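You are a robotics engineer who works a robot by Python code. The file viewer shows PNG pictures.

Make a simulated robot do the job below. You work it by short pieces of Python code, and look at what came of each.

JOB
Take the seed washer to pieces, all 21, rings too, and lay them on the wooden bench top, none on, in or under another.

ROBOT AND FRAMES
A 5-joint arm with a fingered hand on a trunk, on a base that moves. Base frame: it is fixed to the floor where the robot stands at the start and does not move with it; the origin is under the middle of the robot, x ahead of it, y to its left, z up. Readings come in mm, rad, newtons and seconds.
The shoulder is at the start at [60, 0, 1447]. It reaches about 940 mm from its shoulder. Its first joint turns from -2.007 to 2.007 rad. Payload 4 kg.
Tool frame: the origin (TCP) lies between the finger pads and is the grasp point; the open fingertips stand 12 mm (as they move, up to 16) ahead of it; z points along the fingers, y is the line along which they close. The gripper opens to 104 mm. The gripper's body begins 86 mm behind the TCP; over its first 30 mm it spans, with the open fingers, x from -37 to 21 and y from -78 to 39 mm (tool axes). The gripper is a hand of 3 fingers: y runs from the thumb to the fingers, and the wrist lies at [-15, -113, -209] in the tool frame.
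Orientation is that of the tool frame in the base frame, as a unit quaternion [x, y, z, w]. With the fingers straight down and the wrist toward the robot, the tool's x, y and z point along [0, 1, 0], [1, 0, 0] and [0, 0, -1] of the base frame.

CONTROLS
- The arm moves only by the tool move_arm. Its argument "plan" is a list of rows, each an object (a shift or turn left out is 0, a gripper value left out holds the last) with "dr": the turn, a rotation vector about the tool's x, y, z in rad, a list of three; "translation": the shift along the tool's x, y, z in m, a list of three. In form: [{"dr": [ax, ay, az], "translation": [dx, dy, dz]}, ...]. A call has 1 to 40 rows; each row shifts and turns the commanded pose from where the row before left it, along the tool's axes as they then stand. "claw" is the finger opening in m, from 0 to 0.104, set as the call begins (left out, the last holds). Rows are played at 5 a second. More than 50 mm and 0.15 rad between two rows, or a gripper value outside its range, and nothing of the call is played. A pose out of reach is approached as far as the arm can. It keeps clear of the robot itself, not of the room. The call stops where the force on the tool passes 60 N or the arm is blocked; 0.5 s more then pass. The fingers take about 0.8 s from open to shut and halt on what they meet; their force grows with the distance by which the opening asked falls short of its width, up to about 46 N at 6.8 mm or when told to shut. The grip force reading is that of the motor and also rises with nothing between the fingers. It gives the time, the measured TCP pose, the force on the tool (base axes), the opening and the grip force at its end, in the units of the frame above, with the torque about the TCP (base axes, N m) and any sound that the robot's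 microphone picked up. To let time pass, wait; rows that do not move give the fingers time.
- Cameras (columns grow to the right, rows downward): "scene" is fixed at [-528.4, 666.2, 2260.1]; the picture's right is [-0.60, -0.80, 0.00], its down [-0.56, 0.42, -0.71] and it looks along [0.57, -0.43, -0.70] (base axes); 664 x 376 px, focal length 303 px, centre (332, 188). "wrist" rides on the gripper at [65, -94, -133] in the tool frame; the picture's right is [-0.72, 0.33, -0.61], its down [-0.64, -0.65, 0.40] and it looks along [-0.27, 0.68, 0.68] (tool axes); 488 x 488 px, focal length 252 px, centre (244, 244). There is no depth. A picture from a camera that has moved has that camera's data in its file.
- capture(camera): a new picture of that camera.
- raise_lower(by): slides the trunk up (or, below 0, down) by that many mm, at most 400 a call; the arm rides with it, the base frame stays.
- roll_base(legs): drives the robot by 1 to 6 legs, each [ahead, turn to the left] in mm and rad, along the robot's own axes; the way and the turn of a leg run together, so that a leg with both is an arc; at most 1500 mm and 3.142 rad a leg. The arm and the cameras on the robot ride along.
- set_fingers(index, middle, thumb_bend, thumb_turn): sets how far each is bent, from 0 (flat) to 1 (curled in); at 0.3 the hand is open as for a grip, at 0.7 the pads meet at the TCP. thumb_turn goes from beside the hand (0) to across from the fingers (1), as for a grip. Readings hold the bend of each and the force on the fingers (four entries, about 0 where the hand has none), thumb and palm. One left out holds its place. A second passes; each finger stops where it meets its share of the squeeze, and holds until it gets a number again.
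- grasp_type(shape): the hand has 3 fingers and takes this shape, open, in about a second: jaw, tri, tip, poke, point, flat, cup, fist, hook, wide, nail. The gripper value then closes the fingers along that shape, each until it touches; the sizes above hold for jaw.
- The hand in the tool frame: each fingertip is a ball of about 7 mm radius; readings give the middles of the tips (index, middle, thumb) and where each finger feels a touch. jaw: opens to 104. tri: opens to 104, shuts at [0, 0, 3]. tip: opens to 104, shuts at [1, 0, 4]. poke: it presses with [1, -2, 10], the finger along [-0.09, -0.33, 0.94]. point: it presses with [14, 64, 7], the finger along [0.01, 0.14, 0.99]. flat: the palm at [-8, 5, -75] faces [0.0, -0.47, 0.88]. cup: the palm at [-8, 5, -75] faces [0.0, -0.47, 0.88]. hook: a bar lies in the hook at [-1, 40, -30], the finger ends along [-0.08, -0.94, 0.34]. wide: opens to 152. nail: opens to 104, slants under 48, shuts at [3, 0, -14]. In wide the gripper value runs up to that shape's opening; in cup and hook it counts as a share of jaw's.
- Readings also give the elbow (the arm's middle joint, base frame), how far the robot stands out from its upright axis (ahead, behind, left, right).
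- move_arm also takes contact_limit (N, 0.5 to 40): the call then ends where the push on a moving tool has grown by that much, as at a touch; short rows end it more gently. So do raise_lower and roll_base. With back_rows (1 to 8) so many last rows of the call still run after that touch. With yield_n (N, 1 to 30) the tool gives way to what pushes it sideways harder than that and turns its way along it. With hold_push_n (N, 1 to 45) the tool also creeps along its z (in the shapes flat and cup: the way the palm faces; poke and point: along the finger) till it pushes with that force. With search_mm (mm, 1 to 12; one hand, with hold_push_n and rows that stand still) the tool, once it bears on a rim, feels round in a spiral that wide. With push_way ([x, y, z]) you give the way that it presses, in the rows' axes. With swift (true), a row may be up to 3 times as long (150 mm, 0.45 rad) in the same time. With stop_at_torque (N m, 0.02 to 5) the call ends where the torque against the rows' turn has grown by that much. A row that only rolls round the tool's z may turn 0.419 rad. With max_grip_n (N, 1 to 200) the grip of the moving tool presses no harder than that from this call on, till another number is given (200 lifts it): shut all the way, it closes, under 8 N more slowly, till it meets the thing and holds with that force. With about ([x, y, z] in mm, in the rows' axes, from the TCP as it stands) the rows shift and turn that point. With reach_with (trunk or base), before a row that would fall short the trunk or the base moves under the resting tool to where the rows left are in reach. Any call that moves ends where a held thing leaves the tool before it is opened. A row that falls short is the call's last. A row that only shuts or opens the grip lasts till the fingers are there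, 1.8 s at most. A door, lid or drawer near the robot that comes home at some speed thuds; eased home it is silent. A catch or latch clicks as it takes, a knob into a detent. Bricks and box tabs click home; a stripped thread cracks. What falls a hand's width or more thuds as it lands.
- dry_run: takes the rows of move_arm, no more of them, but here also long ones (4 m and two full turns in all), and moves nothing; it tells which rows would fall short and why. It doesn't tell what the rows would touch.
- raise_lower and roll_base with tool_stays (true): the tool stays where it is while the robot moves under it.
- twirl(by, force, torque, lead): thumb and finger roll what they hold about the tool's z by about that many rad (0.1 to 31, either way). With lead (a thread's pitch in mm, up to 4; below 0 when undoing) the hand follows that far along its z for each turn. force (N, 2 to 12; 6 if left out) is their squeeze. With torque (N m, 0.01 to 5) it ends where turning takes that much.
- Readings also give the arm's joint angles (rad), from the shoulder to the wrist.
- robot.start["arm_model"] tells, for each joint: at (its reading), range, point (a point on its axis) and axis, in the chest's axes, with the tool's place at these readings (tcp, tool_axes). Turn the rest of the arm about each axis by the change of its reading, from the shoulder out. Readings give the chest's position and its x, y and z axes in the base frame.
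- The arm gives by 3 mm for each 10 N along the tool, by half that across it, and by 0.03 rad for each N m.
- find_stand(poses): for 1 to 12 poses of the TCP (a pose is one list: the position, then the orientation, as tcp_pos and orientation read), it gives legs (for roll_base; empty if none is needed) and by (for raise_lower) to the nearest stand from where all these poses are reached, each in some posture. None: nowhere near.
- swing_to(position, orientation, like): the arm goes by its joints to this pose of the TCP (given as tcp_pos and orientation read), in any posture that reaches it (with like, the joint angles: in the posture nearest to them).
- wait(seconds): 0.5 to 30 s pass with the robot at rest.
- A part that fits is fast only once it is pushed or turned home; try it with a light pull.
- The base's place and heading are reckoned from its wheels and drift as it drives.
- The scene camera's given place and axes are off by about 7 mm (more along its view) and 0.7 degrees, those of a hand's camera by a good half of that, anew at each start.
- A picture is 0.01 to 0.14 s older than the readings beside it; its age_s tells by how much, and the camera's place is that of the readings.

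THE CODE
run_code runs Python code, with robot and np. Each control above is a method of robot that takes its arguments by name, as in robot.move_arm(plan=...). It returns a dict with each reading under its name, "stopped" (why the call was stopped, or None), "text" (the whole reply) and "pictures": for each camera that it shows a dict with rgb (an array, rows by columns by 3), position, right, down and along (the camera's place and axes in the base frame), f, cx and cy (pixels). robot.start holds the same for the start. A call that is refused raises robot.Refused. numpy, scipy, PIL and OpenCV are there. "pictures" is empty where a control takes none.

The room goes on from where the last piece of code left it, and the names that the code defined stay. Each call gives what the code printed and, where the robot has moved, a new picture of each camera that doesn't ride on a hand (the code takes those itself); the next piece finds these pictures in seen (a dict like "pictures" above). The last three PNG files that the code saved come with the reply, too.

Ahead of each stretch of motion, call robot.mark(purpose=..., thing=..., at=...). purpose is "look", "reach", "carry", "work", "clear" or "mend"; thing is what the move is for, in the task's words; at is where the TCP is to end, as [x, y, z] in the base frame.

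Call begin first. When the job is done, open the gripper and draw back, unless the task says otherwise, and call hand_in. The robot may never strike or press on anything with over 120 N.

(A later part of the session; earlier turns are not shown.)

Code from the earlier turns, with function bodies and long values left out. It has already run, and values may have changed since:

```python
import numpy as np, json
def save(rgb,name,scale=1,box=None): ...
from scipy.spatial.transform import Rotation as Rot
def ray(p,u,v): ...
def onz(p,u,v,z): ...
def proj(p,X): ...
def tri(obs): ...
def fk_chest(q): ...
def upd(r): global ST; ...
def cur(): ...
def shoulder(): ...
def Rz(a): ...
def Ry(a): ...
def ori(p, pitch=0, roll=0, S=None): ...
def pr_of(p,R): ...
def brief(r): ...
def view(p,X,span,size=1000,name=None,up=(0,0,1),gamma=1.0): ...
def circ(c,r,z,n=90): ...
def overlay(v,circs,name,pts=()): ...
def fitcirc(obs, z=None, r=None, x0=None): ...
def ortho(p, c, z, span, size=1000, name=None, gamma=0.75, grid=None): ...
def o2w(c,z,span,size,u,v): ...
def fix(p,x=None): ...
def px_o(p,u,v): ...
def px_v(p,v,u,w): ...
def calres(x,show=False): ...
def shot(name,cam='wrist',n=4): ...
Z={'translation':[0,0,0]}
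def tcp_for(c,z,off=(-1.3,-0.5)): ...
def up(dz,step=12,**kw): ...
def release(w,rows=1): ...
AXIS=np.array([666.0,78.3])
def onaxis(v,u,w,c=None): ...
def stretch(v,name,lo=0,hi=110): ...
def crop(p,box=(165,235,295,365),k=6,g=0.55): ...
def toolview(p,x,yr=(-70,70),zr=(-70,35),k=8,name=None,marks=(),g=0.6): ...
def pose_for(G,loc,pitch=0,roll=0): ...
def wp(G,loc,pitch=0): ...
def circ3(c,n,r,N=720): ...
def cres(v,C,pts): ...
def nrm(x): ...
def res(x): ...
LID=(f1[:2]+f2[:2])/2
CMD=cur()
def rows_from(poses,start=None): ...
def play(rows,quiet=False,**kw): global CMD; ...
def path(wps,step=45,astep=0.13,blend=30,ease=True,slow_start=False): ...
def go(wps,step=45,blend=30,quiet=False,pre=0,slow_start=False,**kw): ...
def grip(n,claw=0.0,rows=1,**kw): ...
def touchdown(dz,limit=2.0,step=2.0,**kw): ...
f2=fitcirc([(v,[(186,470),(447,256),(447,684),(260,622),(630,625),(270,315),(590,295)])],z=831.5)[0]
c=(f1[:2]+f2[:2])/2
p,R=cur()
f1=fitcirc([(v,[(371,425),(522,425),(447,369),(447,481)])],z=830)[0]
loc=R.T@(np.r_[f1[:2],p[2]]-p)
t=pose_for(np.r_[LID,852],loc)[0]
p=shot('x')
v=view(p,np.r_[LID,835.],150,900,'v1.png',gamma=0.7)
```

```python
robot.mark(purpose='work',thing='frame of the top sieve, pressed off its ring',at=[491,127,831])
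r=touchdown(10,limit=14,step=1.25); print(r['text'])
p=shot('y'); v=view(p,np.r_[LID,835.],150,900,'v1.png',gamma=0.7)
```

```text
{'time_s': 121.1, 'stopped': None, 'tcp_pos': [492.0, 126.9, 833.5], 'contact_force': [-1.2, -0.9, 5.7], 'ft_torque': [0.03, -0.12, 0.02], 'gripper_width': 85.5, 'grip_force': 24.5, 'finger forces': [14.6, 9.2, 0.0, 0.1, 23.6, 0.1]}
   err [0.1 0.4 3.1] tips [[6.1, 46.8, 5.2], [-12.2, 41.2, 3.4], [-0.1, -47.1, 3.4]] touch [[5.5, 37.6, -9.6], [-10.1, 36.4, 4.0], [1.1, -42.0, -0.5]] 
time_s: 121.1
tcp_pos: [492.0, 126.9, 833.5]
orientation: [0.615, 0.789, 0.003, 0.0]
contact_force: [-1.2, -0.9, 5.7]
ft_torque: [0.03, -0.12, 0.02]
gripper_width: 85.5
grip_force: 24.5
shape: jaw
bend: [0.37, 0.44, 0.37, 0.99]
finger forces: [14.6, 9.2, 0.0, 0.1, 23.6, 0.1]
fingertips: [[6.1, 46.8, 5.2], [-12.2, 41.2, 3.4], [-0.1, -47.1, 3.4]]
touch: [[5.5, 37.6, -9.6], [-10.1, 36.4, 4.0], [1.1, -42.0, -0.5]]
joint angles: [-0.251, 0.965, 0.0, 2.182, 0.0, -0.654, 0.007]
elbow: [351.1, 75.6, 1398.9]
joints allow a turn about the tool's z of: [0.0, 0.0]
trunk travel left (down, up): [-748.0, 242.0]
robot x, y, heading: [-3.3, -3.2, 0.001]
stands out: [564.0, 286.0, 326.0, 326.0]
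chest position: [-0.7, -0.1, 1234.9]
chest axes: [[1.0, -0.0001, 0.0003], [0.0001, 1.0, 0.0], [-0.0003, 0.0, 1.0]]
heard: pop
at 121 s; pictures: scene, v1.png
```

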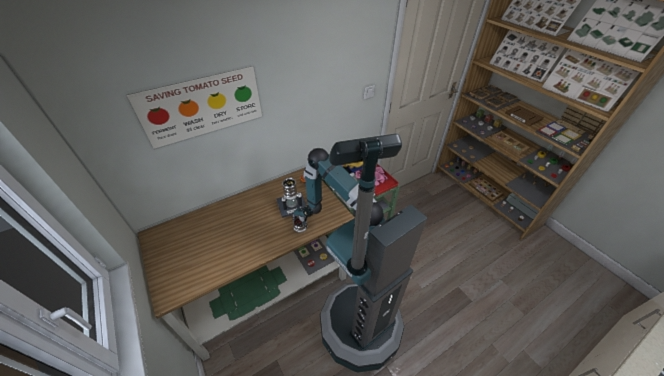

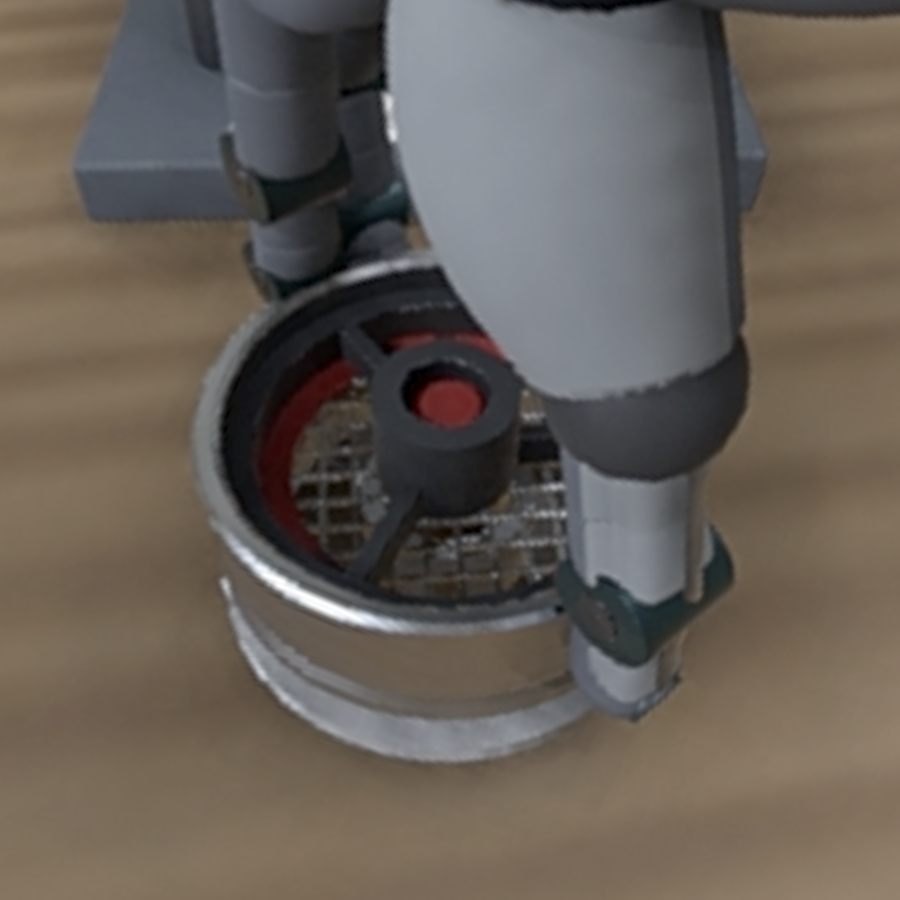

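```python
def heard(r): return [l for l in r['text'].split('\n') if l.startswith('heard')]
CMD=(cur()[0]-[0,0,1.5],CMD[1])
p=CMD[0]
robot.mark(purpose='reach',thing='ring of the top sieve',at=[490,128,843])
r=go([(p[0],p[1],866)],pre=1,slow_start=True,step=20,claw=0.098,max_grip_n=25)
t=wp(np.r_[LID,861],(-2.3,0.5,3),0.1)
r=go([t],claw=0.031,step=20)
p=shot('z'); v=view(p,np.r_[LID,835.],130,900,'v1.png',gamma=0.7)
```

```text
{'time_s': 124.5, 'stopped': None, 'tcp_pos': [491.6, 127.3, 866.8], 'contact_force': [0.2, 0.7, 1.0], 'ft_torque': [-0.02, 0.0, -0.02], 'gripper_width': 96.5, 'grip_force': 0.1, 'finger forces': [0.0, 0.1, 0.0, 0.0, 0.0, 0.0]}
   err [-0.4  0.4  0.8] tips [[5.7, 54.9, 4.7], [-10.9, 57.3, 3.9], [-0.9, -57.0, 1.7]] touch None 
{'time_s': 125.5, 'stopped': None, 'tcp_pos': [487.4, 129.6, 863.2], 'contact_force': [0.0, 0.5, -0.8], 'ft_torque': [0.0, -0.02, 0.02], 'gripper_width': 47.5, 'grip_force': 0.1, 'finger forces': [0.0, 0.0, 0.0, 0.0, 0.0, 0.0]}
   err [ 0.3 -0.3 -0.7] tips [[6.1, 31.8, 3.6], [-11.1, 29.0, 3.4], [0.3, -30.9, 2.6]] touch None
at 126 s; pictures: scene, v1.png
```

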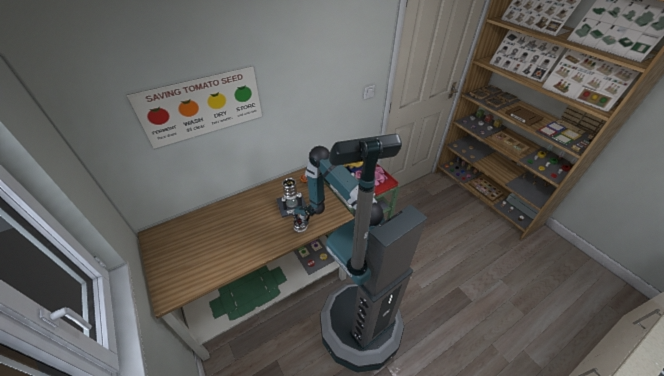

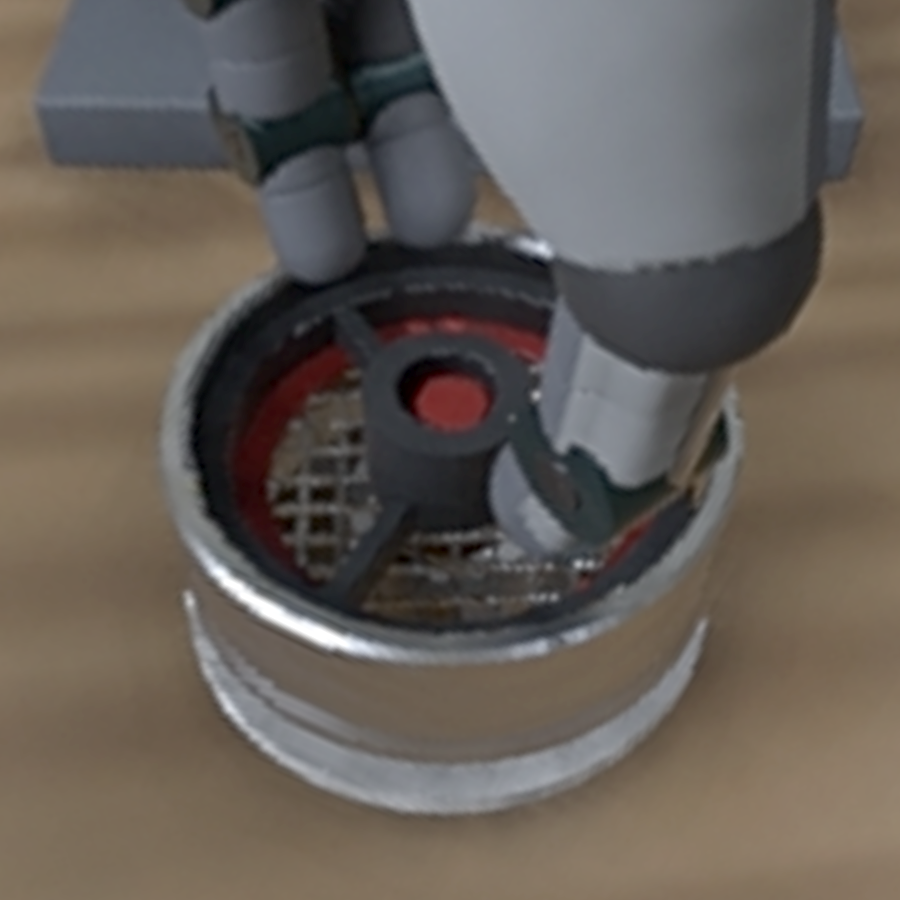

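```python
f1=fitcirc([(v,[(362,392),(447,333),(447,454),(527,385),(385,350)])],z=846.5)[0]; f2=fitcirc([(v,[(160,435),(744,430),(450,664),(260,610),(640,610),(240,292)])],z=840)[0]; print(f1,f2)
c=(f1[:2]+f2[:2])/2
loc=(-2.3,0.5,3)
r=go([wp(np.r_[c,853],loc,0.1),wp(np.r_[c,840],loc,0.1)],step=10,contact_limit=4)
r=grip(8,rows=1)
robot.mark(purpose='carry',thing='ring of the top sieve',at=[522,591,820])
p=CMD[0]
r=go([np.r_[p+[0,0,36],0.1,0]],step=10,slow_start=True); print(heard(r))
p=shot('z'); v=view(p,np.r_[LID,845.],130,900,'v1.png',gamma=0.7)
```

```text
[489.6 128.3  11.5 846.5] [490.9 127.   41.4 840. ]
{'time_s': 127.2, 'stopped': "stopped in row 4: the force on the tool changed by as much as was asked; the commanded pose now lies on the row's line, as far along as the tool got", 'tcp_pos': [489.2, 130.5, 846.7], 'contact_force': [0.7, 0.7, 0.0], 'ft_torque': [0.0, -0.02, 0.02], 'gripper_width': 29.6, 'grip_force': 0.1, 'finger forces': [0.0, 0.0, 0.1, 0.0, 0.0, 0.1]}
   err [0.3 0.8 3.8] tips [[6.0, 21.5, 4.1], [-11.0, 23.8, 4.4], [0.4, -23.2, 2.5]] touch None 
{'time_s': 128.3, 'stopped': None, 'tcp_pos': [489.3, 130.5, 846.8], 'contact_force': [-0.1, 0.6, 0.2], 'ft_torque': [-0.01, -0.01, -0.02], 'gripper_width': 17.1, 'grip_force': 6.1, 'finger forces': [3.9, 2.2, 0.0, 0.0, 5.4, 0.0]}
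   tips [[5.4, 14.4, 4.4], [-11.6, 13.8, 3.3], [0.3, -17.8, 2.8]] touch [[2.4, 10.6, 4.1], [-6.6, 10.7, 3.4], [-0.1, -11.6, 3.0]]
{'time_s': 130.1, 'stopped': None, 'tcp_pos': [488.8, 129.5, 884.1], 'contact_force': [-0.4, -0.2, 0.1], 'ft_torque': [-0.01, 0.0, 0.02], 'gripper_width': 15.3, 'grip_force': 7.8, 'finger forces': [4.7, 2.9, 0.1, 0.0, 7.0, 0.0]}
   err [-0.4 -1.   1.4] tips [[5.4, 14.4, 4.4], [-12.3, 14.1, 4.4], [0.3, -17.8, 2.8]] touch [[3.5, 9.7, 4.2], [-6.9, 9.8, 3.6], [-1.0, -10.9, 2.7]] 
[]
at 130 s; pictures: scene, v1.png
```

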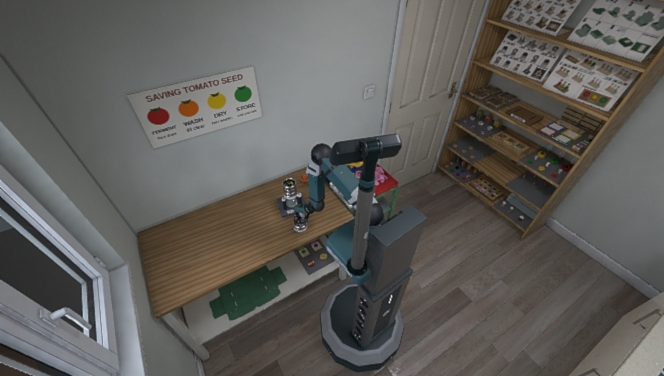

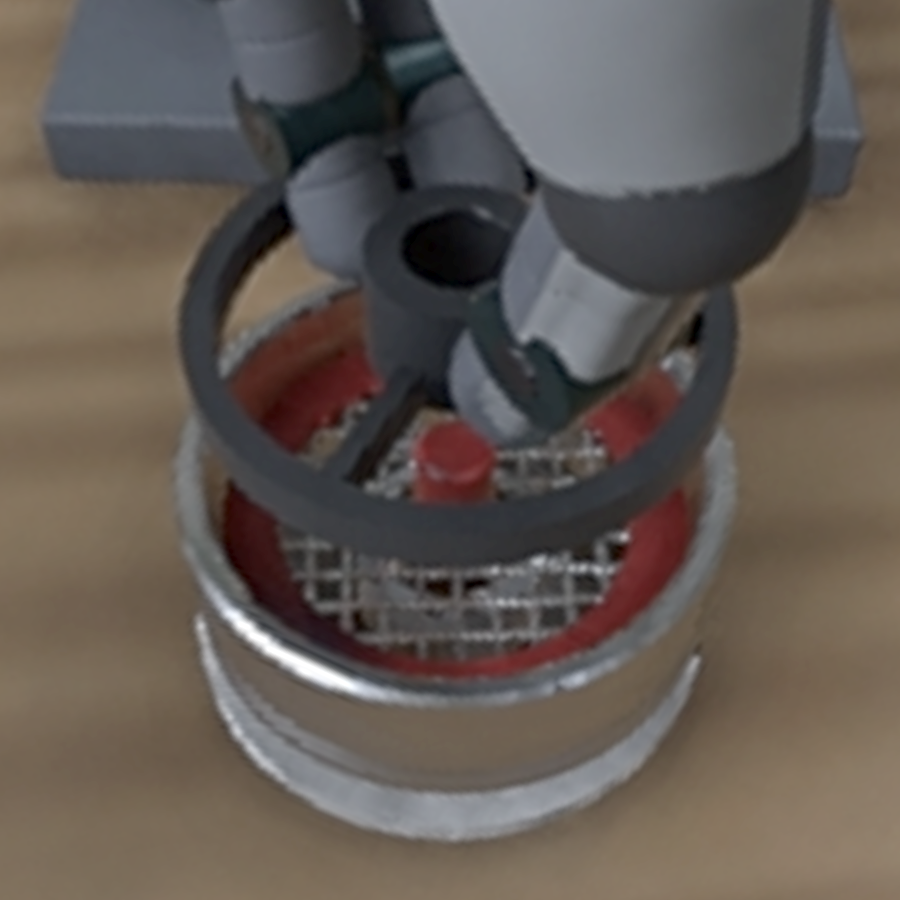

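```python
def polar(r,a): a=np.radians(a); return np.array([60+r*np.cos(a),r*np.sin(a)])
RING_SLOTS=[polar(750,a) for a in (55,48,41,34)]
MESH_SLOTS=[polar(650,48),polar(650,40),polar(750,27),polar(750,20)]
FRAME_SLOTS=[np.array(x,float) for x in [(680,-108),(562,-105),(444,-105),(462,5)]]
def lay(slot,zc,pitch=0,via=(),zt=875,margin=9,step=42):
    w=[np.r_[a,pitch,0] for a in via]+[np.r_[slot,zt,pitch,0],np.r_[slot,zc+margin,pitch,0]]
    r=go(w,blend=45,step=step)
    if r['stopped']: return r
    return touchdown(margin+8)
robot.mark(purpose='carry',thing='ring of the top sieve',at=[*RING_SLOTS[0],820])
r=lay(RING_SLOTS[0],820.5,0.1)
p=shot('z'); v=view(p,np.r_[RING_SLOTS[0],812.],130,700,'v1.png',gamma=0.7)
```

```text
{'time_s': 133.8, 'stopped': None, 'tcp_pos': [490.2, 612.5, 830.5], 'contact_force': [-0.6, -0.3, 0.5], 'ft_torque': [-0.01, -0.01, 0.02], 'gripper_width': 15.3, 'grip_force': 7.3, 'finger forces': [5.0, 3.1, 0.1, 0.0, 6.8, 0.1]}
   err [ 0.  -1.9  1. ] tips [[5.4, 14.4, 4.4], [-12.3, 13.2, 4.2], [0.3, -17.8, 2.8]] touch [[3.1, 9.9, 4.7], [-8.6, 9.1, 4.3], [0.0, -11.5, 3.0]] 
{'time_s': 136.2, 'stopped': "stopped in row 9: the force on the tool changed by as much as was asked; the commanded pose now lies on the row's line, as far along as the tool got", 'tcp_pos': [490.2, 613.0, 815.2], 'contact_force': [0.3, 1.2, 1.3], 'ft_torque': [0.01, -0.03, 0.0], 'gripper_width': 15.2, 'grip_force': 7.6, 'finger forces': [5.4, 3.5, 0.1, 0.1, 7.2, 0.0]}
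   err [ 0.  -0.7  2.4] tips [[5.4, 14.4, 4.4], [-12.3, 13.2, 4.2], [0.5, -16.3, 2.8]] touch [[2.7, 10.2, 4.0], [-8.1, 9.5, 4.2], [0.0, -11.1, 3.2]]
at 136 s; pictures: scene, v1.png
```

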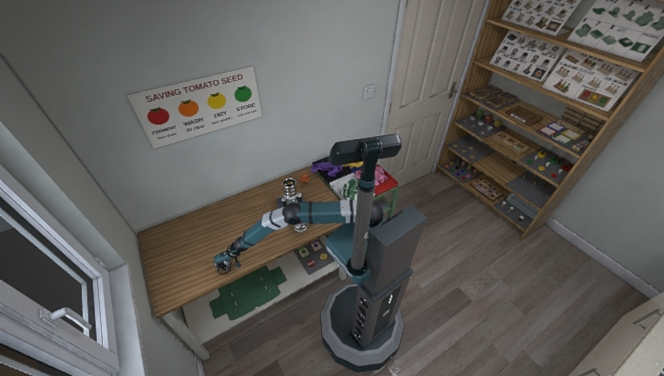

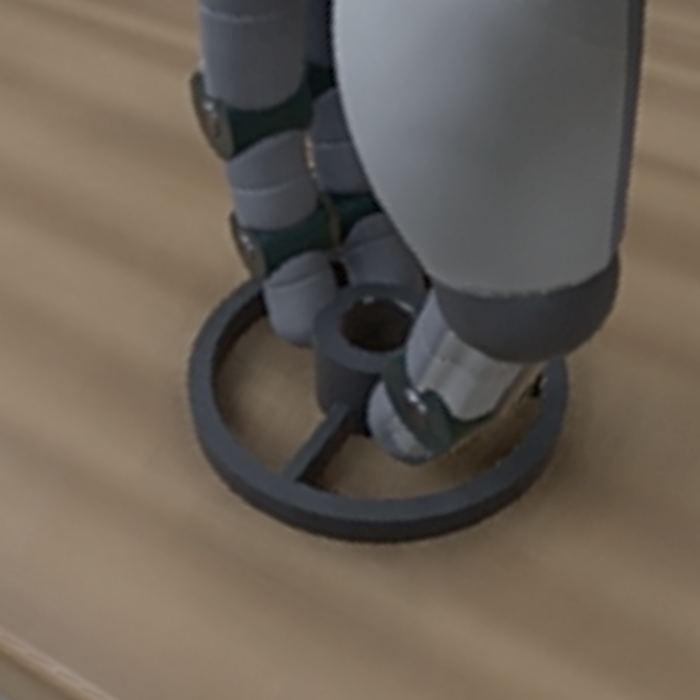

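```python
robot.mark(purpose='reach',thing='mesh of the top sieve',at=[490,128,843])
p=CMD[0]; loc=(-2.3,-1.5,3)
r=go([np.r_[p[:2],872,0.1,0],wp(np.r_[LID,880],loc,0.05),wp(np.r_[LID,862],loc,0.05)],pre=2,slow_start=True,claw=0.026,max_grip_n=25,blend=35)
p=shot('z'); v=view(p,np.r_[LID,835.],130,900,'v1.png',gamma=0.7)
```

```text
{'time_s': 140.9, 'stopped': None, 'tcp_pos': [489.6, 131.1, 866.0], 'contact_force': [1.1, 1.2, -0.2], 'ft_torque': [-0.01, 0.01, 0.0], 'gripper_width': 25.1, 'grip_force': 0.1, 'finger forces': [0.1, 0.0, 0.1, 0.1, 0.1, 0.1]}
   err [0.4 0.6 0.9] tips [[6.0, 21.0, 3.6], [-10.6, 20.0, 3.6], [0.0, -20.6, 3.1]] touch None
at 141 s; pictures: scene, v1.png
```

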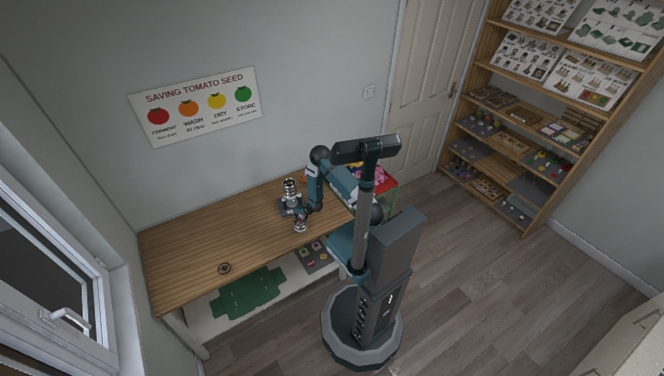

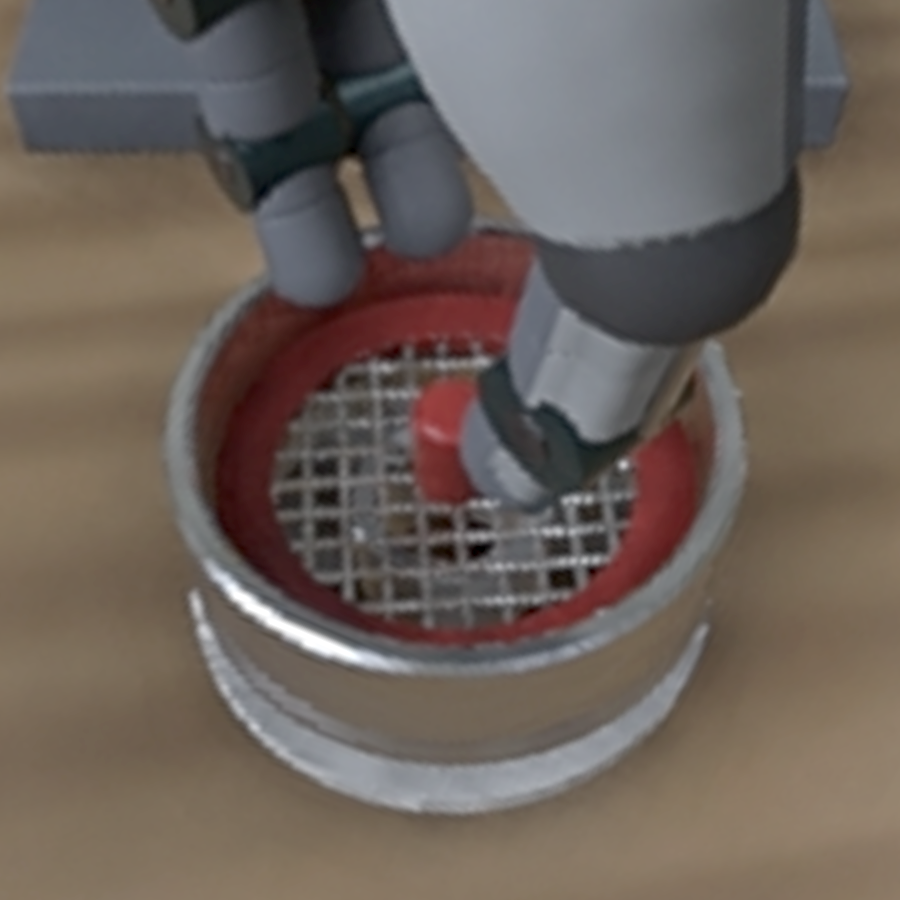

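```python
f2=fitcirc([(v,[(165,445),(747,445),(455,673),(265,618),(645,618),(230,305)])],z=840)[0]; print(f2)
f3=fitcirc([(v,[(272,485),(637,485),(455,338),(455,626),(330,590),(580,590)])],z=827)[0]; print(f3)
print('stem top',onaxis(v,453,411,f2[:2]),'foot',onaxis(v,453,475,f2[:2]))
c=(f2[:2]+f3[:2])/2
r=go([wp(np.r_[c,852],loc,0.05),wp(np.r_[c,839.5],loc,0.05)],step=10,contact_limit=4)
r=grip(6,rows=1)
p=shot('z'); v=view(p,np.r_[LID,835.],130,700,'v2.png',gamma=0.7)
robot.mark(purpose='carry',thing='mesh of the top sieve',at=[*MESH_SLOTS[0],820])
p=CMD[0]
r=go([np.r_[p+[0,0,36],0.05,0]],step=10,slow_start=True); print(heard(r))
p=shot('z'); v=view(p,np.r_[LID,845.],130,700,'v1.png',gamma=0.7)
```

```text
[490.1 126.5  41.  840. ]
[490.3 126.6  27.2 827. ]
stem top [490.3 126.9 841.4] foot [490.3 126.8 826.2]
{'time_s': 142.5, 'stopped': None, 'tcp_pos': [491.3, 128.6, 842.8], 'contact_force': [-0.4, 0.9, 1.4], 'ft_torque': [-0.01, -0.09, 0.02], 'gripper_width': 26.2, 'grip_force': 0.1, 'finger forces': [0.1, 1.8, 0.0, 0.0, 0.0, 0.0]}
   err [ 0.3 -0.5  0.2] tips [[6.0, 21.0, 3.6], [-10.9, 18.3, 2.9], [0.0, -20.6, 3.1]] touch [None, [-10.6, 35.1, 1.6], None] 
{'time_s': 144.3, 'stopped': None, 'tcp_pos': [491.1, 128.9, 842.3], 'contact_force': [-1.1, 1.1, 0.1], 'ft_torque': [0.0, 0.03, 0.04], 'gripper_width': 2.4, 'grip_force': 4.8, 'finger forces': [2.9, 2.1, 0.0, 0.1, 4.9, 0.0]}
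   tips [[6.1, 4.4, 3.9], [-10.6, 7.5, 4.1], [1.3, -13.0, 3.6]] touch [[1.9, 2.0, 3.6], [-7.1, 3.1, 2.8], [-1.0, -8.1, 3.3]]
{'time_s': 146.0, 'stopped': None, 'tcp_pos': [490.7, 129.8, 879.5], 'contact_force': [0.0, 0.1, -0.2], 'ft_torque': [-0.03, 0.01, 0.02], 'gripper_width': 3.8, 'grip_force': 5.8, 'finger forces': [4.0, 4.6, 0.1, 0.0, 4.6, 0.0]}
   err [-0.4  0.9  0.8] tips [[6.6, 3.8, 4.2], [-10.6, 7.5, 4.1], [-0.1, -12.0, 2.2]] touch [[1.6, 3.3, 4.3], [-8.3, 4.5, 3.6], [0.3, -5.6, 3.0]] 
[]
at 146 s; pictures: scene, v2.png, v1.png
```

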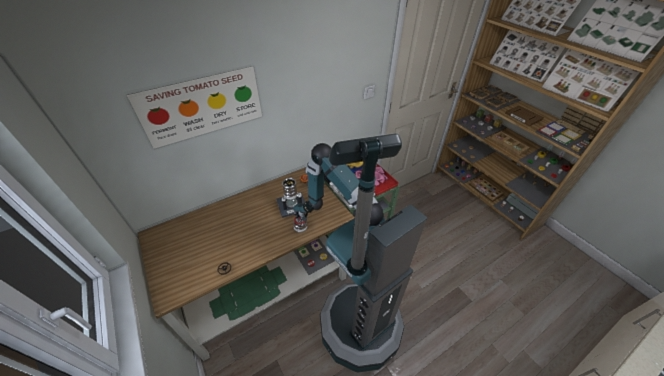

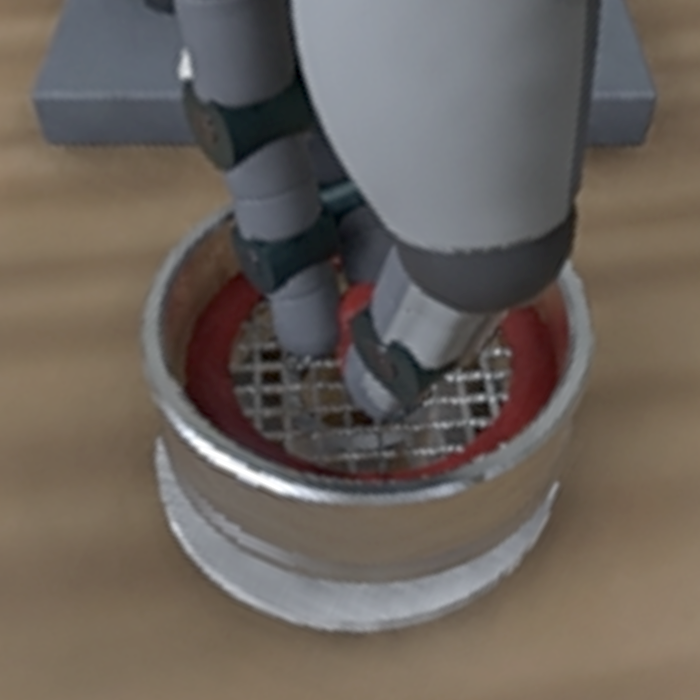

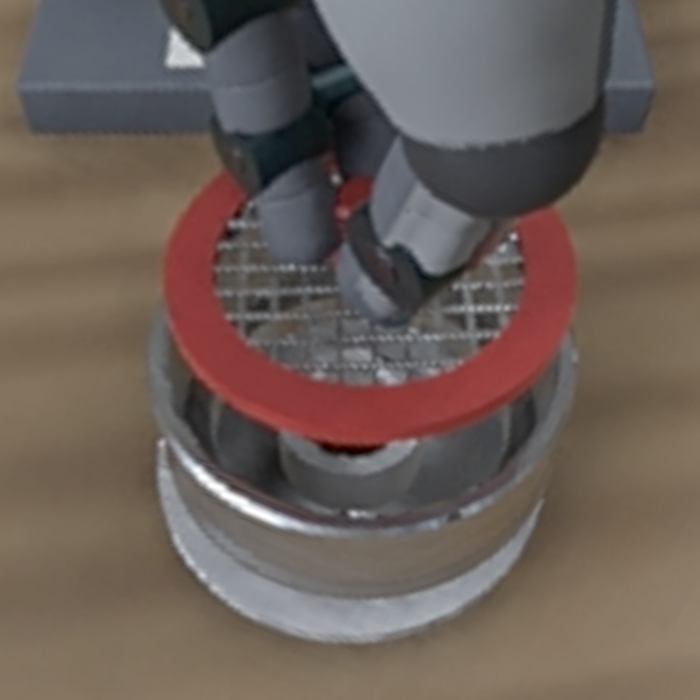

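```python
def lay(slot,zc,pitch=0,via=(),zt=872,margin=7,step=42):
    w=[np.r_[a,pitch,0] for a in via]+[np.r_[slot,zt,pitch,0],np.r_[slot,zc+margin,pitch,0]]
    r=go(w,blend=45,step=step,quiet=True)
    if r['stopped']: return r
    return touchdown(margin+12,limit=1.8)
r=lay(MESH_SLOTS[0],817,0.05)
p=shot('z'); v=view(p,np.r_[MESH_SLOTS[0],808.],150,700,'v1.png',gamma=0.7)
```

```text
{'time_s': 150.4, 'stopped': "stopped in row 5: the force on the tool changed by as much as was asked; the commanded pose now lies on the row's line, as far along as the tool got", 'tcp_pos': [495.5, 482.7, 818.5], 'contact_force': [0.9, 0.4, 0.2], 'ft_torque': [0.03, 0.02, -0.02], 'gripper_width': 2.5, 'grip_force': 4.7, 'finger forces': [2.5, 4.7, 0.0, 0.1, 4.1, 0.1]}
   err [ 0.1  0.3 13.7] tips [[6.6, 3.8, 4.2], [-10.6, 7.5, 4.1], [0.1, -11.8, 2.6]] touch [[0.7, 2.5, 4.1], [-7.5, 3.3, 4.0], [-2.7, -6.3, 3.7]]
at 150 s; pictures: scene, v1.png
```

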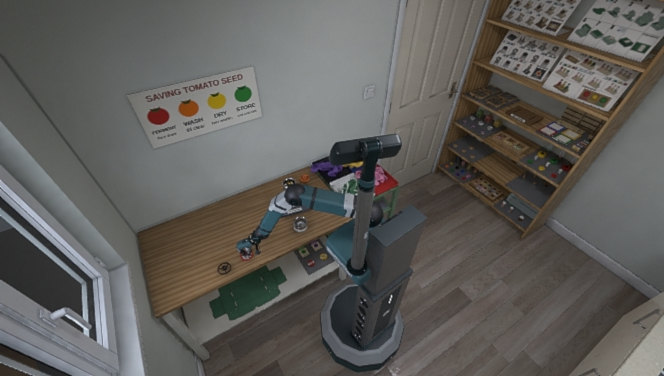

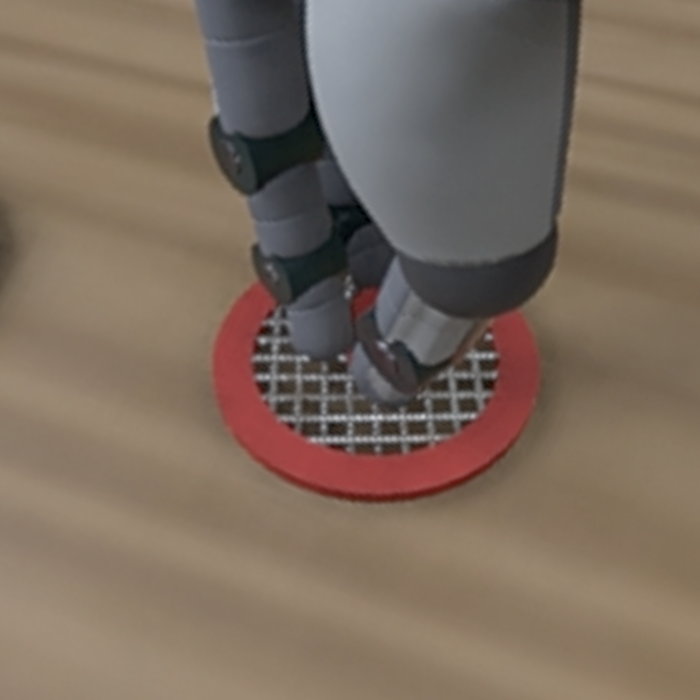

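```python
def fetch_frame(c,pitch0=0.05):
    t=tcp_for(c,832,off=(-1.3,0))
    robot.mark(purpose='reach',thing='empty sieve frame',at=t.tolist())
    p=CMD[0]
    r=go([np.r_[p[:2],872,pitch0,0],(t[0],t[1],878),(t[0],t[1],862)],pre=1,slow_start=True,claw=0.104,max_grip_n=25,blend=35,quiet=True)
    assert r['fingertips'][2][1]<-55 and not r['stopped']
    r=go([t],step=16,quiet=True); brief(r)
    return grip(12,rows=1)
r=fetch_frame(c)
p=shot('z'); v=view(p,np.r_[LID,830.],150,700,'v2.png',gamma=0.7)
z0=cur()[0][2]
assert 70<r['gripper_width']<95
robot.mark(purpose='carry',thing='frame of the top sieve',at=[*FRAME_SLOTS[0],824])
p=CMD[0]
r=go([(p[0],p[1],880),(520,-40,880),(*FRAME_SLOTS[0],875),(*FRAME_SLOTS[0],z0-8.5+8)],slow_start=True,blend=25,step=38)
r=touchdown(18)
p=shot('z'); v=view(p,np.r_[FRAME_SLOTS[0],820.],200,800,'v1.png',gamma=0.7)
```

```text
{'time_s': 155.8, 'stopped': None, 'tcp_pos': [489.4, 126.6, 830.1], 'contact_force': [0.1, -0.5, -0.2], 'ft_torque': [0.01, 0.0, -0.02], 'gripper_width': 102.9, 'grip_force': 0.0, 'finger forces': [0.0, 0.0, 0.0, 0.1, 0.0, 0.0]}
{'time_s': 158.0, 'stopped': None, 'tcp_pos': [490.9, 127.6, 830.9], 'contact_force': [-0.1, -0.9, 1.3], 'ft_torque': [0.0, 0.03, 0.01], 'gripper_width': 89.0, 'grip_force': 12.2, 'finger forces': [7.8, 3.7, 0.1, 0.1, 11.9, 0.0]}
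   tips [[5.6, 47.4, 5.2], [-10.8, 41.8, 4.0], [0.5, -51.6, 4.5]] touch [[6.0, 37.3, -12.9], [-9.9, 36.8, 4.3], [1.3, -42.9, -12.5]]
{'time_s': 161.4, 'stopped': None, 'tcp_pos': [681.0, -109.4, 830.0], 'contact_force': [0.2, 0.8, -0.4], 'ft_torque': [0.01, 0.01, 0.0], 'gripper_width': 88.9, 'grip_force': 11.8, 'finger forces': [7.5, 3.3, 0.0, 0.0, 11.0, 0.1]}
   err [ 1.  -1.4 -0.4] tips [[5.3, 47.1, 6.3], [-10.8, 41.8, 4.0], [-0.8, -50.8, 4.0]] touch [[5.7, 36.6, -12.1], [-8.8, 36.7, 3.2], [1.1, -42.7, -13.0]] 
{'time_s': 163.1, 'stopped': "stopped in row 6: the force on the tool changed by as much as was asked; the commanded pose now lies on the row's line, as far along as the tool got", 'tcp_pos': [681.6, -109.0, 821.9], 'contact_force': [0.3, 0.7, 0.9], 'ft_torque': [0.01, 0.01, 0.01], 'gripper_width': 88.8, 'grip_force': 11.6, 'finger forces': [7.4, 3.6, 0.1, 0.0, 11.2, 0.0]}
   err [ 1.2 -0.5  9.6] tips [[5.3, 47.1, 6.3], [-10.8, 41.8, 4.0], [-0.2, -50.3, 3.7]] touch [[6.1, 36.7, -11.8], [-9.6, 37.6, 4.3], [0.7, -43.2, -12.9]]
at 163 s; pictures: scene, v2.png, v1.png
```

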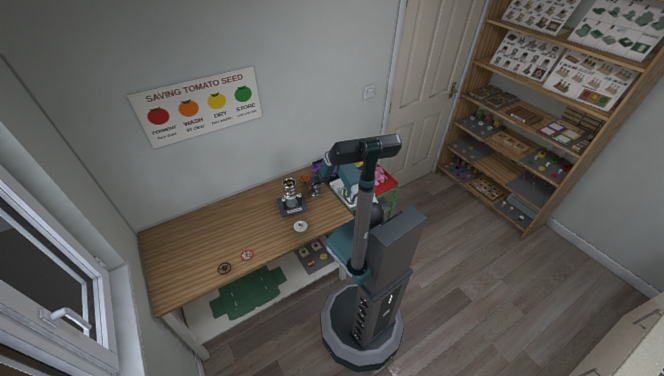

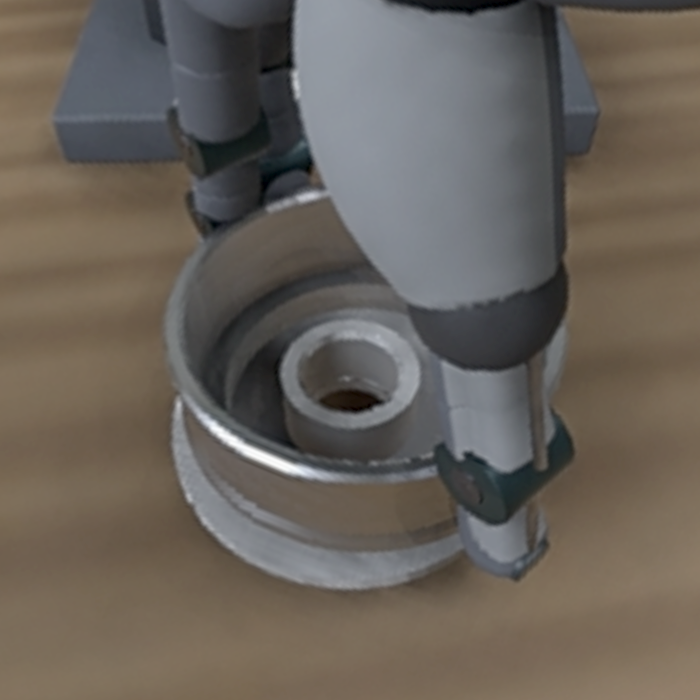

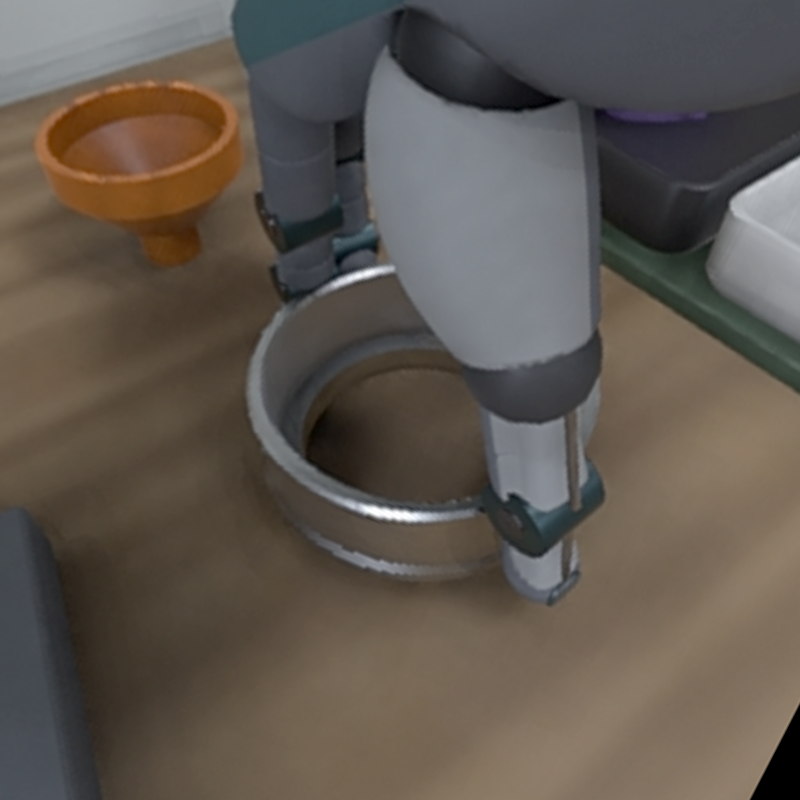

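```python
def to_stack(top):
    p=CMD[0]; t=tcp_for(AXIS,top+26,off=(-1.3,0))
    robot.mark(purpose='reach',thing='next sieve on the stack',at=[t[0],t[1],top-9])
    mid=p[:2]+(t[:2]-p[:2])*0.3
    r=go([(p[0],p[1],885),(mid[0],mid[1],top+42),(t[0],t[1],top+44),t],pre=2,slow_start=True,claw=0.102,max_grip_n=25,blend=40)
    p=shot('z'); return view(p,np.r_[AXIS,top-5.],130,900,'v1.png',gamma=0.7)
v=to_stack(1006)
```

```text
{'time_s': 167.1, 'stopped': None, 'tcp_pos': [663.1, 81.0, 1032.7], 'contact_force': [-0.6, 0.0, -0.2], 'ft_torque': [0.01, 0.01, 0.01], 'gripper_width': 96.5, 'grip_force': 0.0, 'finger forces': [0.0, 0.1, 0.0, 0.0, 0.0, 0.0]}
   err [-2.8  1.4  0.7] tips [[6.0, 58.2, 2.6], [-10.7, 57.8, 3.7], [0.1, -58.4, 1.7]] touch None
at 167 s; pictures: scene, v1.png
```

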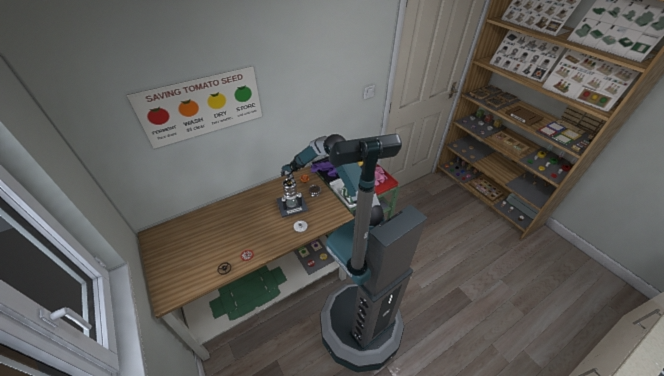

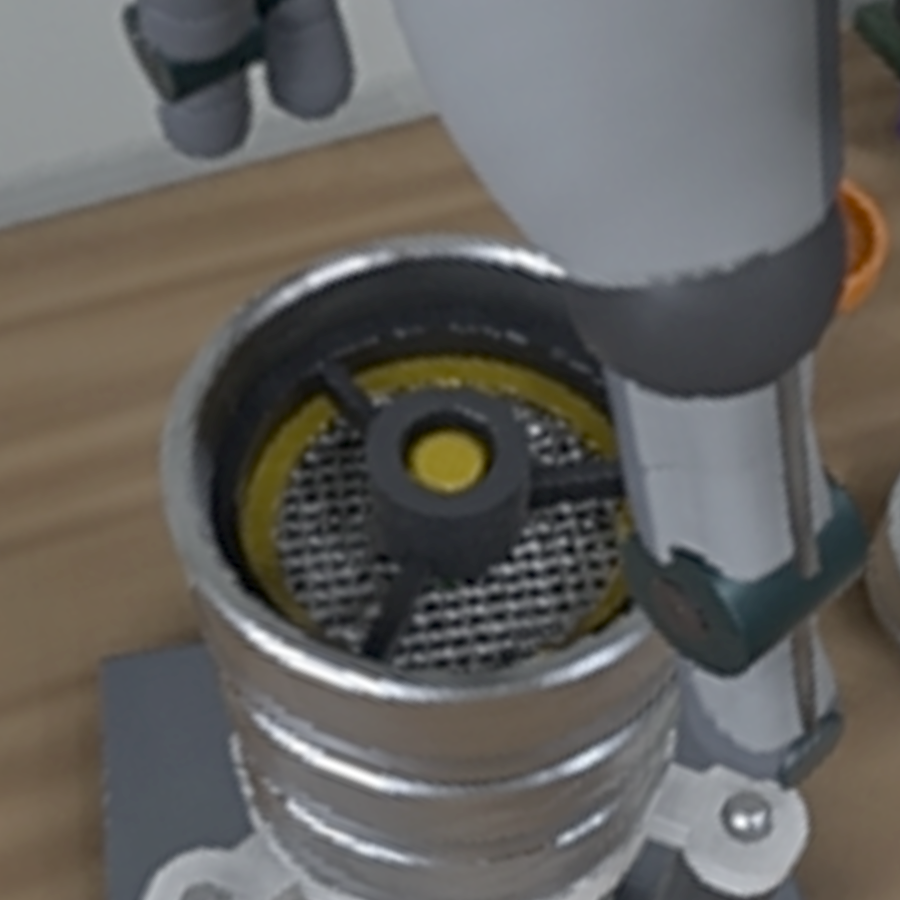

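```python
f1=fitcirc([(v,[(364,452),(531,452),(447,387),(447,518)])],z=1002)[0]; f2=fitcirc([(v,[(160,470),(447,233),(447,702),(250,632),(630,640),(250,300)])],z=1003.5)[0]; print(f1,f2)
def take_sieve(c,top):
    t=tcp_for(c,top-9,off=(-1.3,0))
    r=go([(t[0],t[1],top+16),t],step=14,quiet=True); brief(r)
    r=grip(22,rows=1)
    assert 70<r['gripper_width']<95
    zg=cur()[0][2]
    robot.mark(purpose='carry',thing='sieve onto the lid neck',at=[490,128,842])
    p=CMD[0]; r=go([p+[0,0,28]],step=10,slow_start=True); print(heard(r))
    p=shot('z'); v=view(p,cur()[0]-[0,0,5],150,900,'v1.png',gamma=0.7)
    return zg,v
zg,v=take_sieve((f1[:2]+f2[:2])/2,1006)
```

```text
[ 665.5   79.    11.9 1002. ] [ 666.4   78.6   40.7 1003.5]
{'time_s': 168.5, 'stopped': None, 'tcp_pos': [665.5, 80.8, 996.3], 'contact_force': [-0.1, -0.2, 0.0], 'ft_torque': [0.0, 0.01, -0.01], 'gripper_width': 96.5, 'grip_force': 0.0, 'finger forces': [0.0, 0.0, 0.0, 0.1, 0.1, 0.1]}
{'time_s': 170.3, 'stopped': None, 'tcp_pos': [665.5, 80.9, 996.4], 'contact_force': [-0.1, 0.3, -0.3], 'ft_torque': [0.02, 0.01, -0.03], 'gripper_width': 77.6, 'grip_force': 21.3, 'finger forces': [11.7, 7.4, 0.0, 0.1, 18.4, 0.0]}
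   tips [[6.6, 43.3, 3.2], [-12.8, 42.8, 3.2], [-0.4, -46.0, 5.0]] touch [[4.6, 39.9, 4.0], [-10.5, 39.0, 3.4], [-0.5, -41.6, 3.0]]
{'time_s': 172.2, 'stopped': None, 'tcp_pos': [666.4, 79.7, 1023.9], 'contact_force': [-0.4, -0.2, -0.7], 'ft_torque': [0.02, 0.02, 0.03], 'gripper_width': 76.1, 'grip_force': 22.3, 'finger forces': [13.2, 7.7, 0.1, 0.1, 20.1, 0.1]}
   err [ 0.7 -0.6 -0.9] tips [[5.5, 42.7, 4.3], [-11.2, 42.9, 3.7], [-0.7, -46.5, 3.4]] touch [[5.1, 38.6, 3.4], [-10.4, 39.7, 3.9], [-1.4, -41.0, 2.6]] 
[]
at 172 s; pictures: scene, v1.png
```

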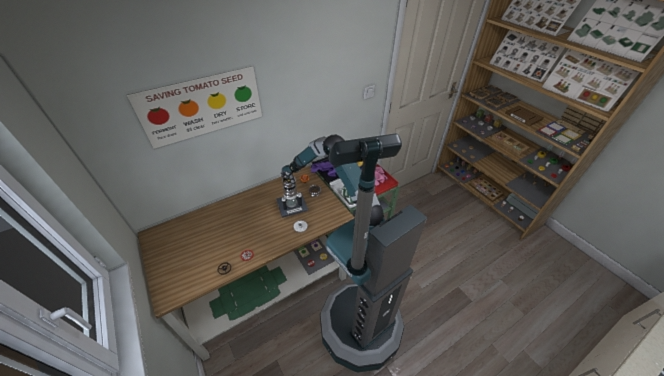

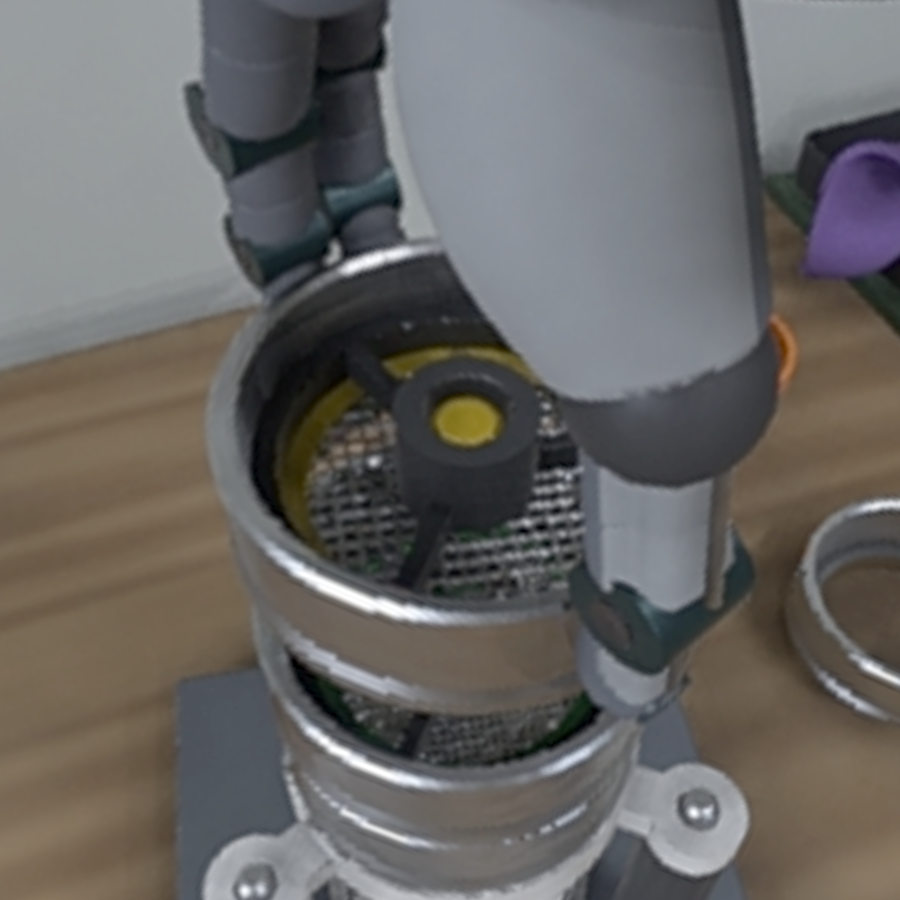

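```python
def press_out(zg,top,loc):
    zb=808.5+(zg-(top-34))
    t=pose_for(np.r_[LID,zb+14],loc)[0]; p=CMD[0]
    r=go([(t[0]+25,t[1]-6,p[2]-4),(t[0],t[1],905),t],blend=55,step=38)
    robot.mark(purpose='work',thing='sieve frame, pressed off its ring',at=[t[0],t[1],zb])
    dz=cur()[0][2]-(zb-2.2)
    r=touchdown(dz,limit=14,step=1.5); print(heard(r))
    p=shot('z'); return view(p,np.r_[LID,835.],150,900,'v1.png',gamma=0.7)
p,R=cur()
f1=fitcirc([(v,[(394,410),(541,410),(467,353),(467,467)])],z=p[2]+5.6)[0]; loc=R.T@(np.r_[f1[:2],p[2]]-p); print(f1,loc)
LID=np.array([489.3,127.4])
v=press_out(zg,1006,loc)
```

```text
[ 665.1   77.3   11.9 1029.5] [-2.3 -1.6  0. ]
{'time_s': 174.8, 'stopped': None, 'tcp_pos': [491.4, 130.8, 846.3], 'contact_force': [0.2, -1.6, -0.7], 'ft_torque': [-0.03, 0.01, 0.04], 'gripper_width': 75.0, 'grip_force': 22.0, 'finger forces': [13.0, 7.0, 0.1, 0.1, 19.6, 0.0]}
   err [ 1.2  0.8 -0.6] tips [[5.5, 42.7, 4.3], [-11.4, 42.4, 3.9], [-0.7, -46.5, 3.4]] touch [[4.9, 38.6, 4.3], [-10.8, 39.2, 3.8], [-1.4, -41.2, 2.8]] 
{'time_s': 177.3, 'stopped': None, 'tcp_pos': [489.8, 131.2, 833.2], 'contact_force': [-2.4, 1.1, 8.9], 'ft_torque': [0.0, 0.07, -0.03], 'gripper_width': 74.4, 'grip_force': 22.3, 'finger forces': [12.5, 6.9, 0.0, 0.0, 20.4, 0.1]}
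   err [-0.9  0.9  2.1] tips [[5.5, 42.7, 4.3], [-12.0, 42.3, 4.0], [-0.7, -46.5, 3.4]] touch [[5.2, 38.7, 4.0], [-11.3, 36.9, 4.0], [-0.9, -41.8, 3.5]] 
['heard: pop']
at 177 s; pictures: scene, v1.png
```

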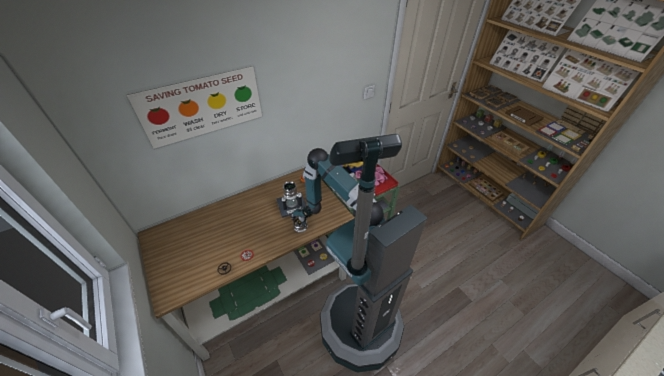

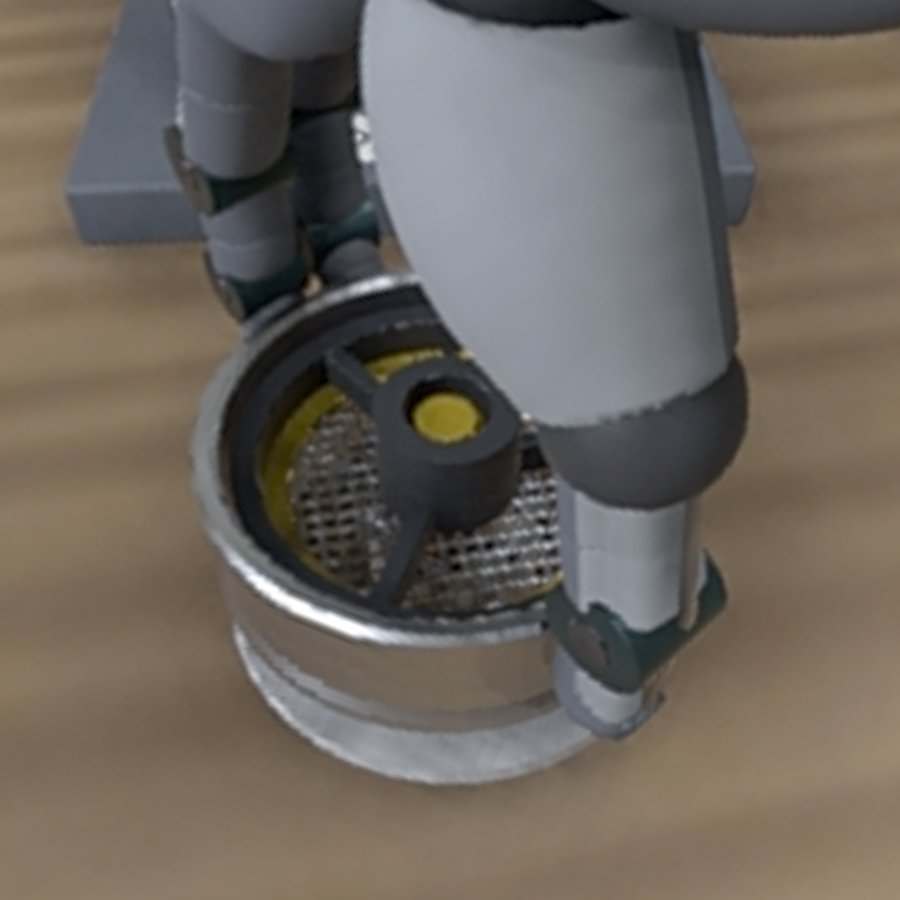

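```python
def take_ring(c):
    p=CMD[0]; L=(-2.3,0.0,3)
    robot.mark(purpose='reach',thing='ring of the sieve',at=[c[0],c[1],846])
    r=go([(p[0],p[1],864)],pre=1,slow_start=True,step=22,claw=0.094,max_grip_n=25,quiet=True)
    a=np.r_[CMD[0],0,0]; b=wp(np.r_[c,859],L,0.09); e=wp(np.r_[c,843],L,0.09)
    W=[a+(b-a)*f for f in (0.15,0.35,0.55,0.75,0.9,1)]+[b+(e-b)*f for f in (0.25,0.55,0.8,0.95,1)]
    r=play(rows_from([(w[:3],ori(w[:3],w[3])) for w in W]),claw=0.029,contact_limit=4)
    r=grip(8,rows=1)
    assert 12<r['gripper_width']<26
    zg=cur()[0][2]
    robot.mark(purpose='carry',thing='ring of the sieve',at=[c[0],c[1],880])
    r=go([np.r_[CMD[0]+[0,0,34],0.09,0]],step=12,slow_start=True,quiet=True); print(heard(r))
    p=shot('z'); view(p,np.r_[c,848.],130,700,'v1.png',gamma=0.7)
    return zg
p,R=cur(); c=(p+R@loc)[:2]; print(c)
zg=take_ring(c)
```

```text
[488.8 128.6]
{'time_s': 182.4, 'stopped': None, 'tcp_pos': [487.5, 131.2, 847.5], 'contact_force': [0.3, -0.1, 1.8], 'ft_torque': [0.01, 0.02, 0.02], 'gripper_width': 27.3, 'grip_force': 0.0, 'finger forces': [1.6, 0.1, 0.1, 0.1, 0.5, 0.1]}
   err [-0.5  0.5  1.5] tips [[6.4, 21.2, 3.9], [-10.6, 20.5, 4.1], [-0.2, -23.3, 3.1]] touch [[1.6, 23.5, 11.7], None, [4.0, -29.3, 6.9]] 
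{'time_s': 183.8, 'stopped': None, 'tcp_pos': [488.0, 130.1, 846.3], 'contact_force': [0.0, -0.4, -0.5], 'ft_torque': [0.0, 0.02, 0.01], 'gripper_width': 16.5, 'grip_force': 8.2, 'finger forces': [4.1, 2.8, 0.1, 0.0, 6.9, 0.0]}
   tips [[5.2, 15.2, 4.7], [-11.8, 16.0, 4.1], [-0.1, -15.0, 2.2]] touch [[3.4, 11.7, 4.6], [-6.9, 11.3, 4.2], [-0.2, -9.4, 2.8]]
[]
at 186 s; pictures: scene, v1.png
```

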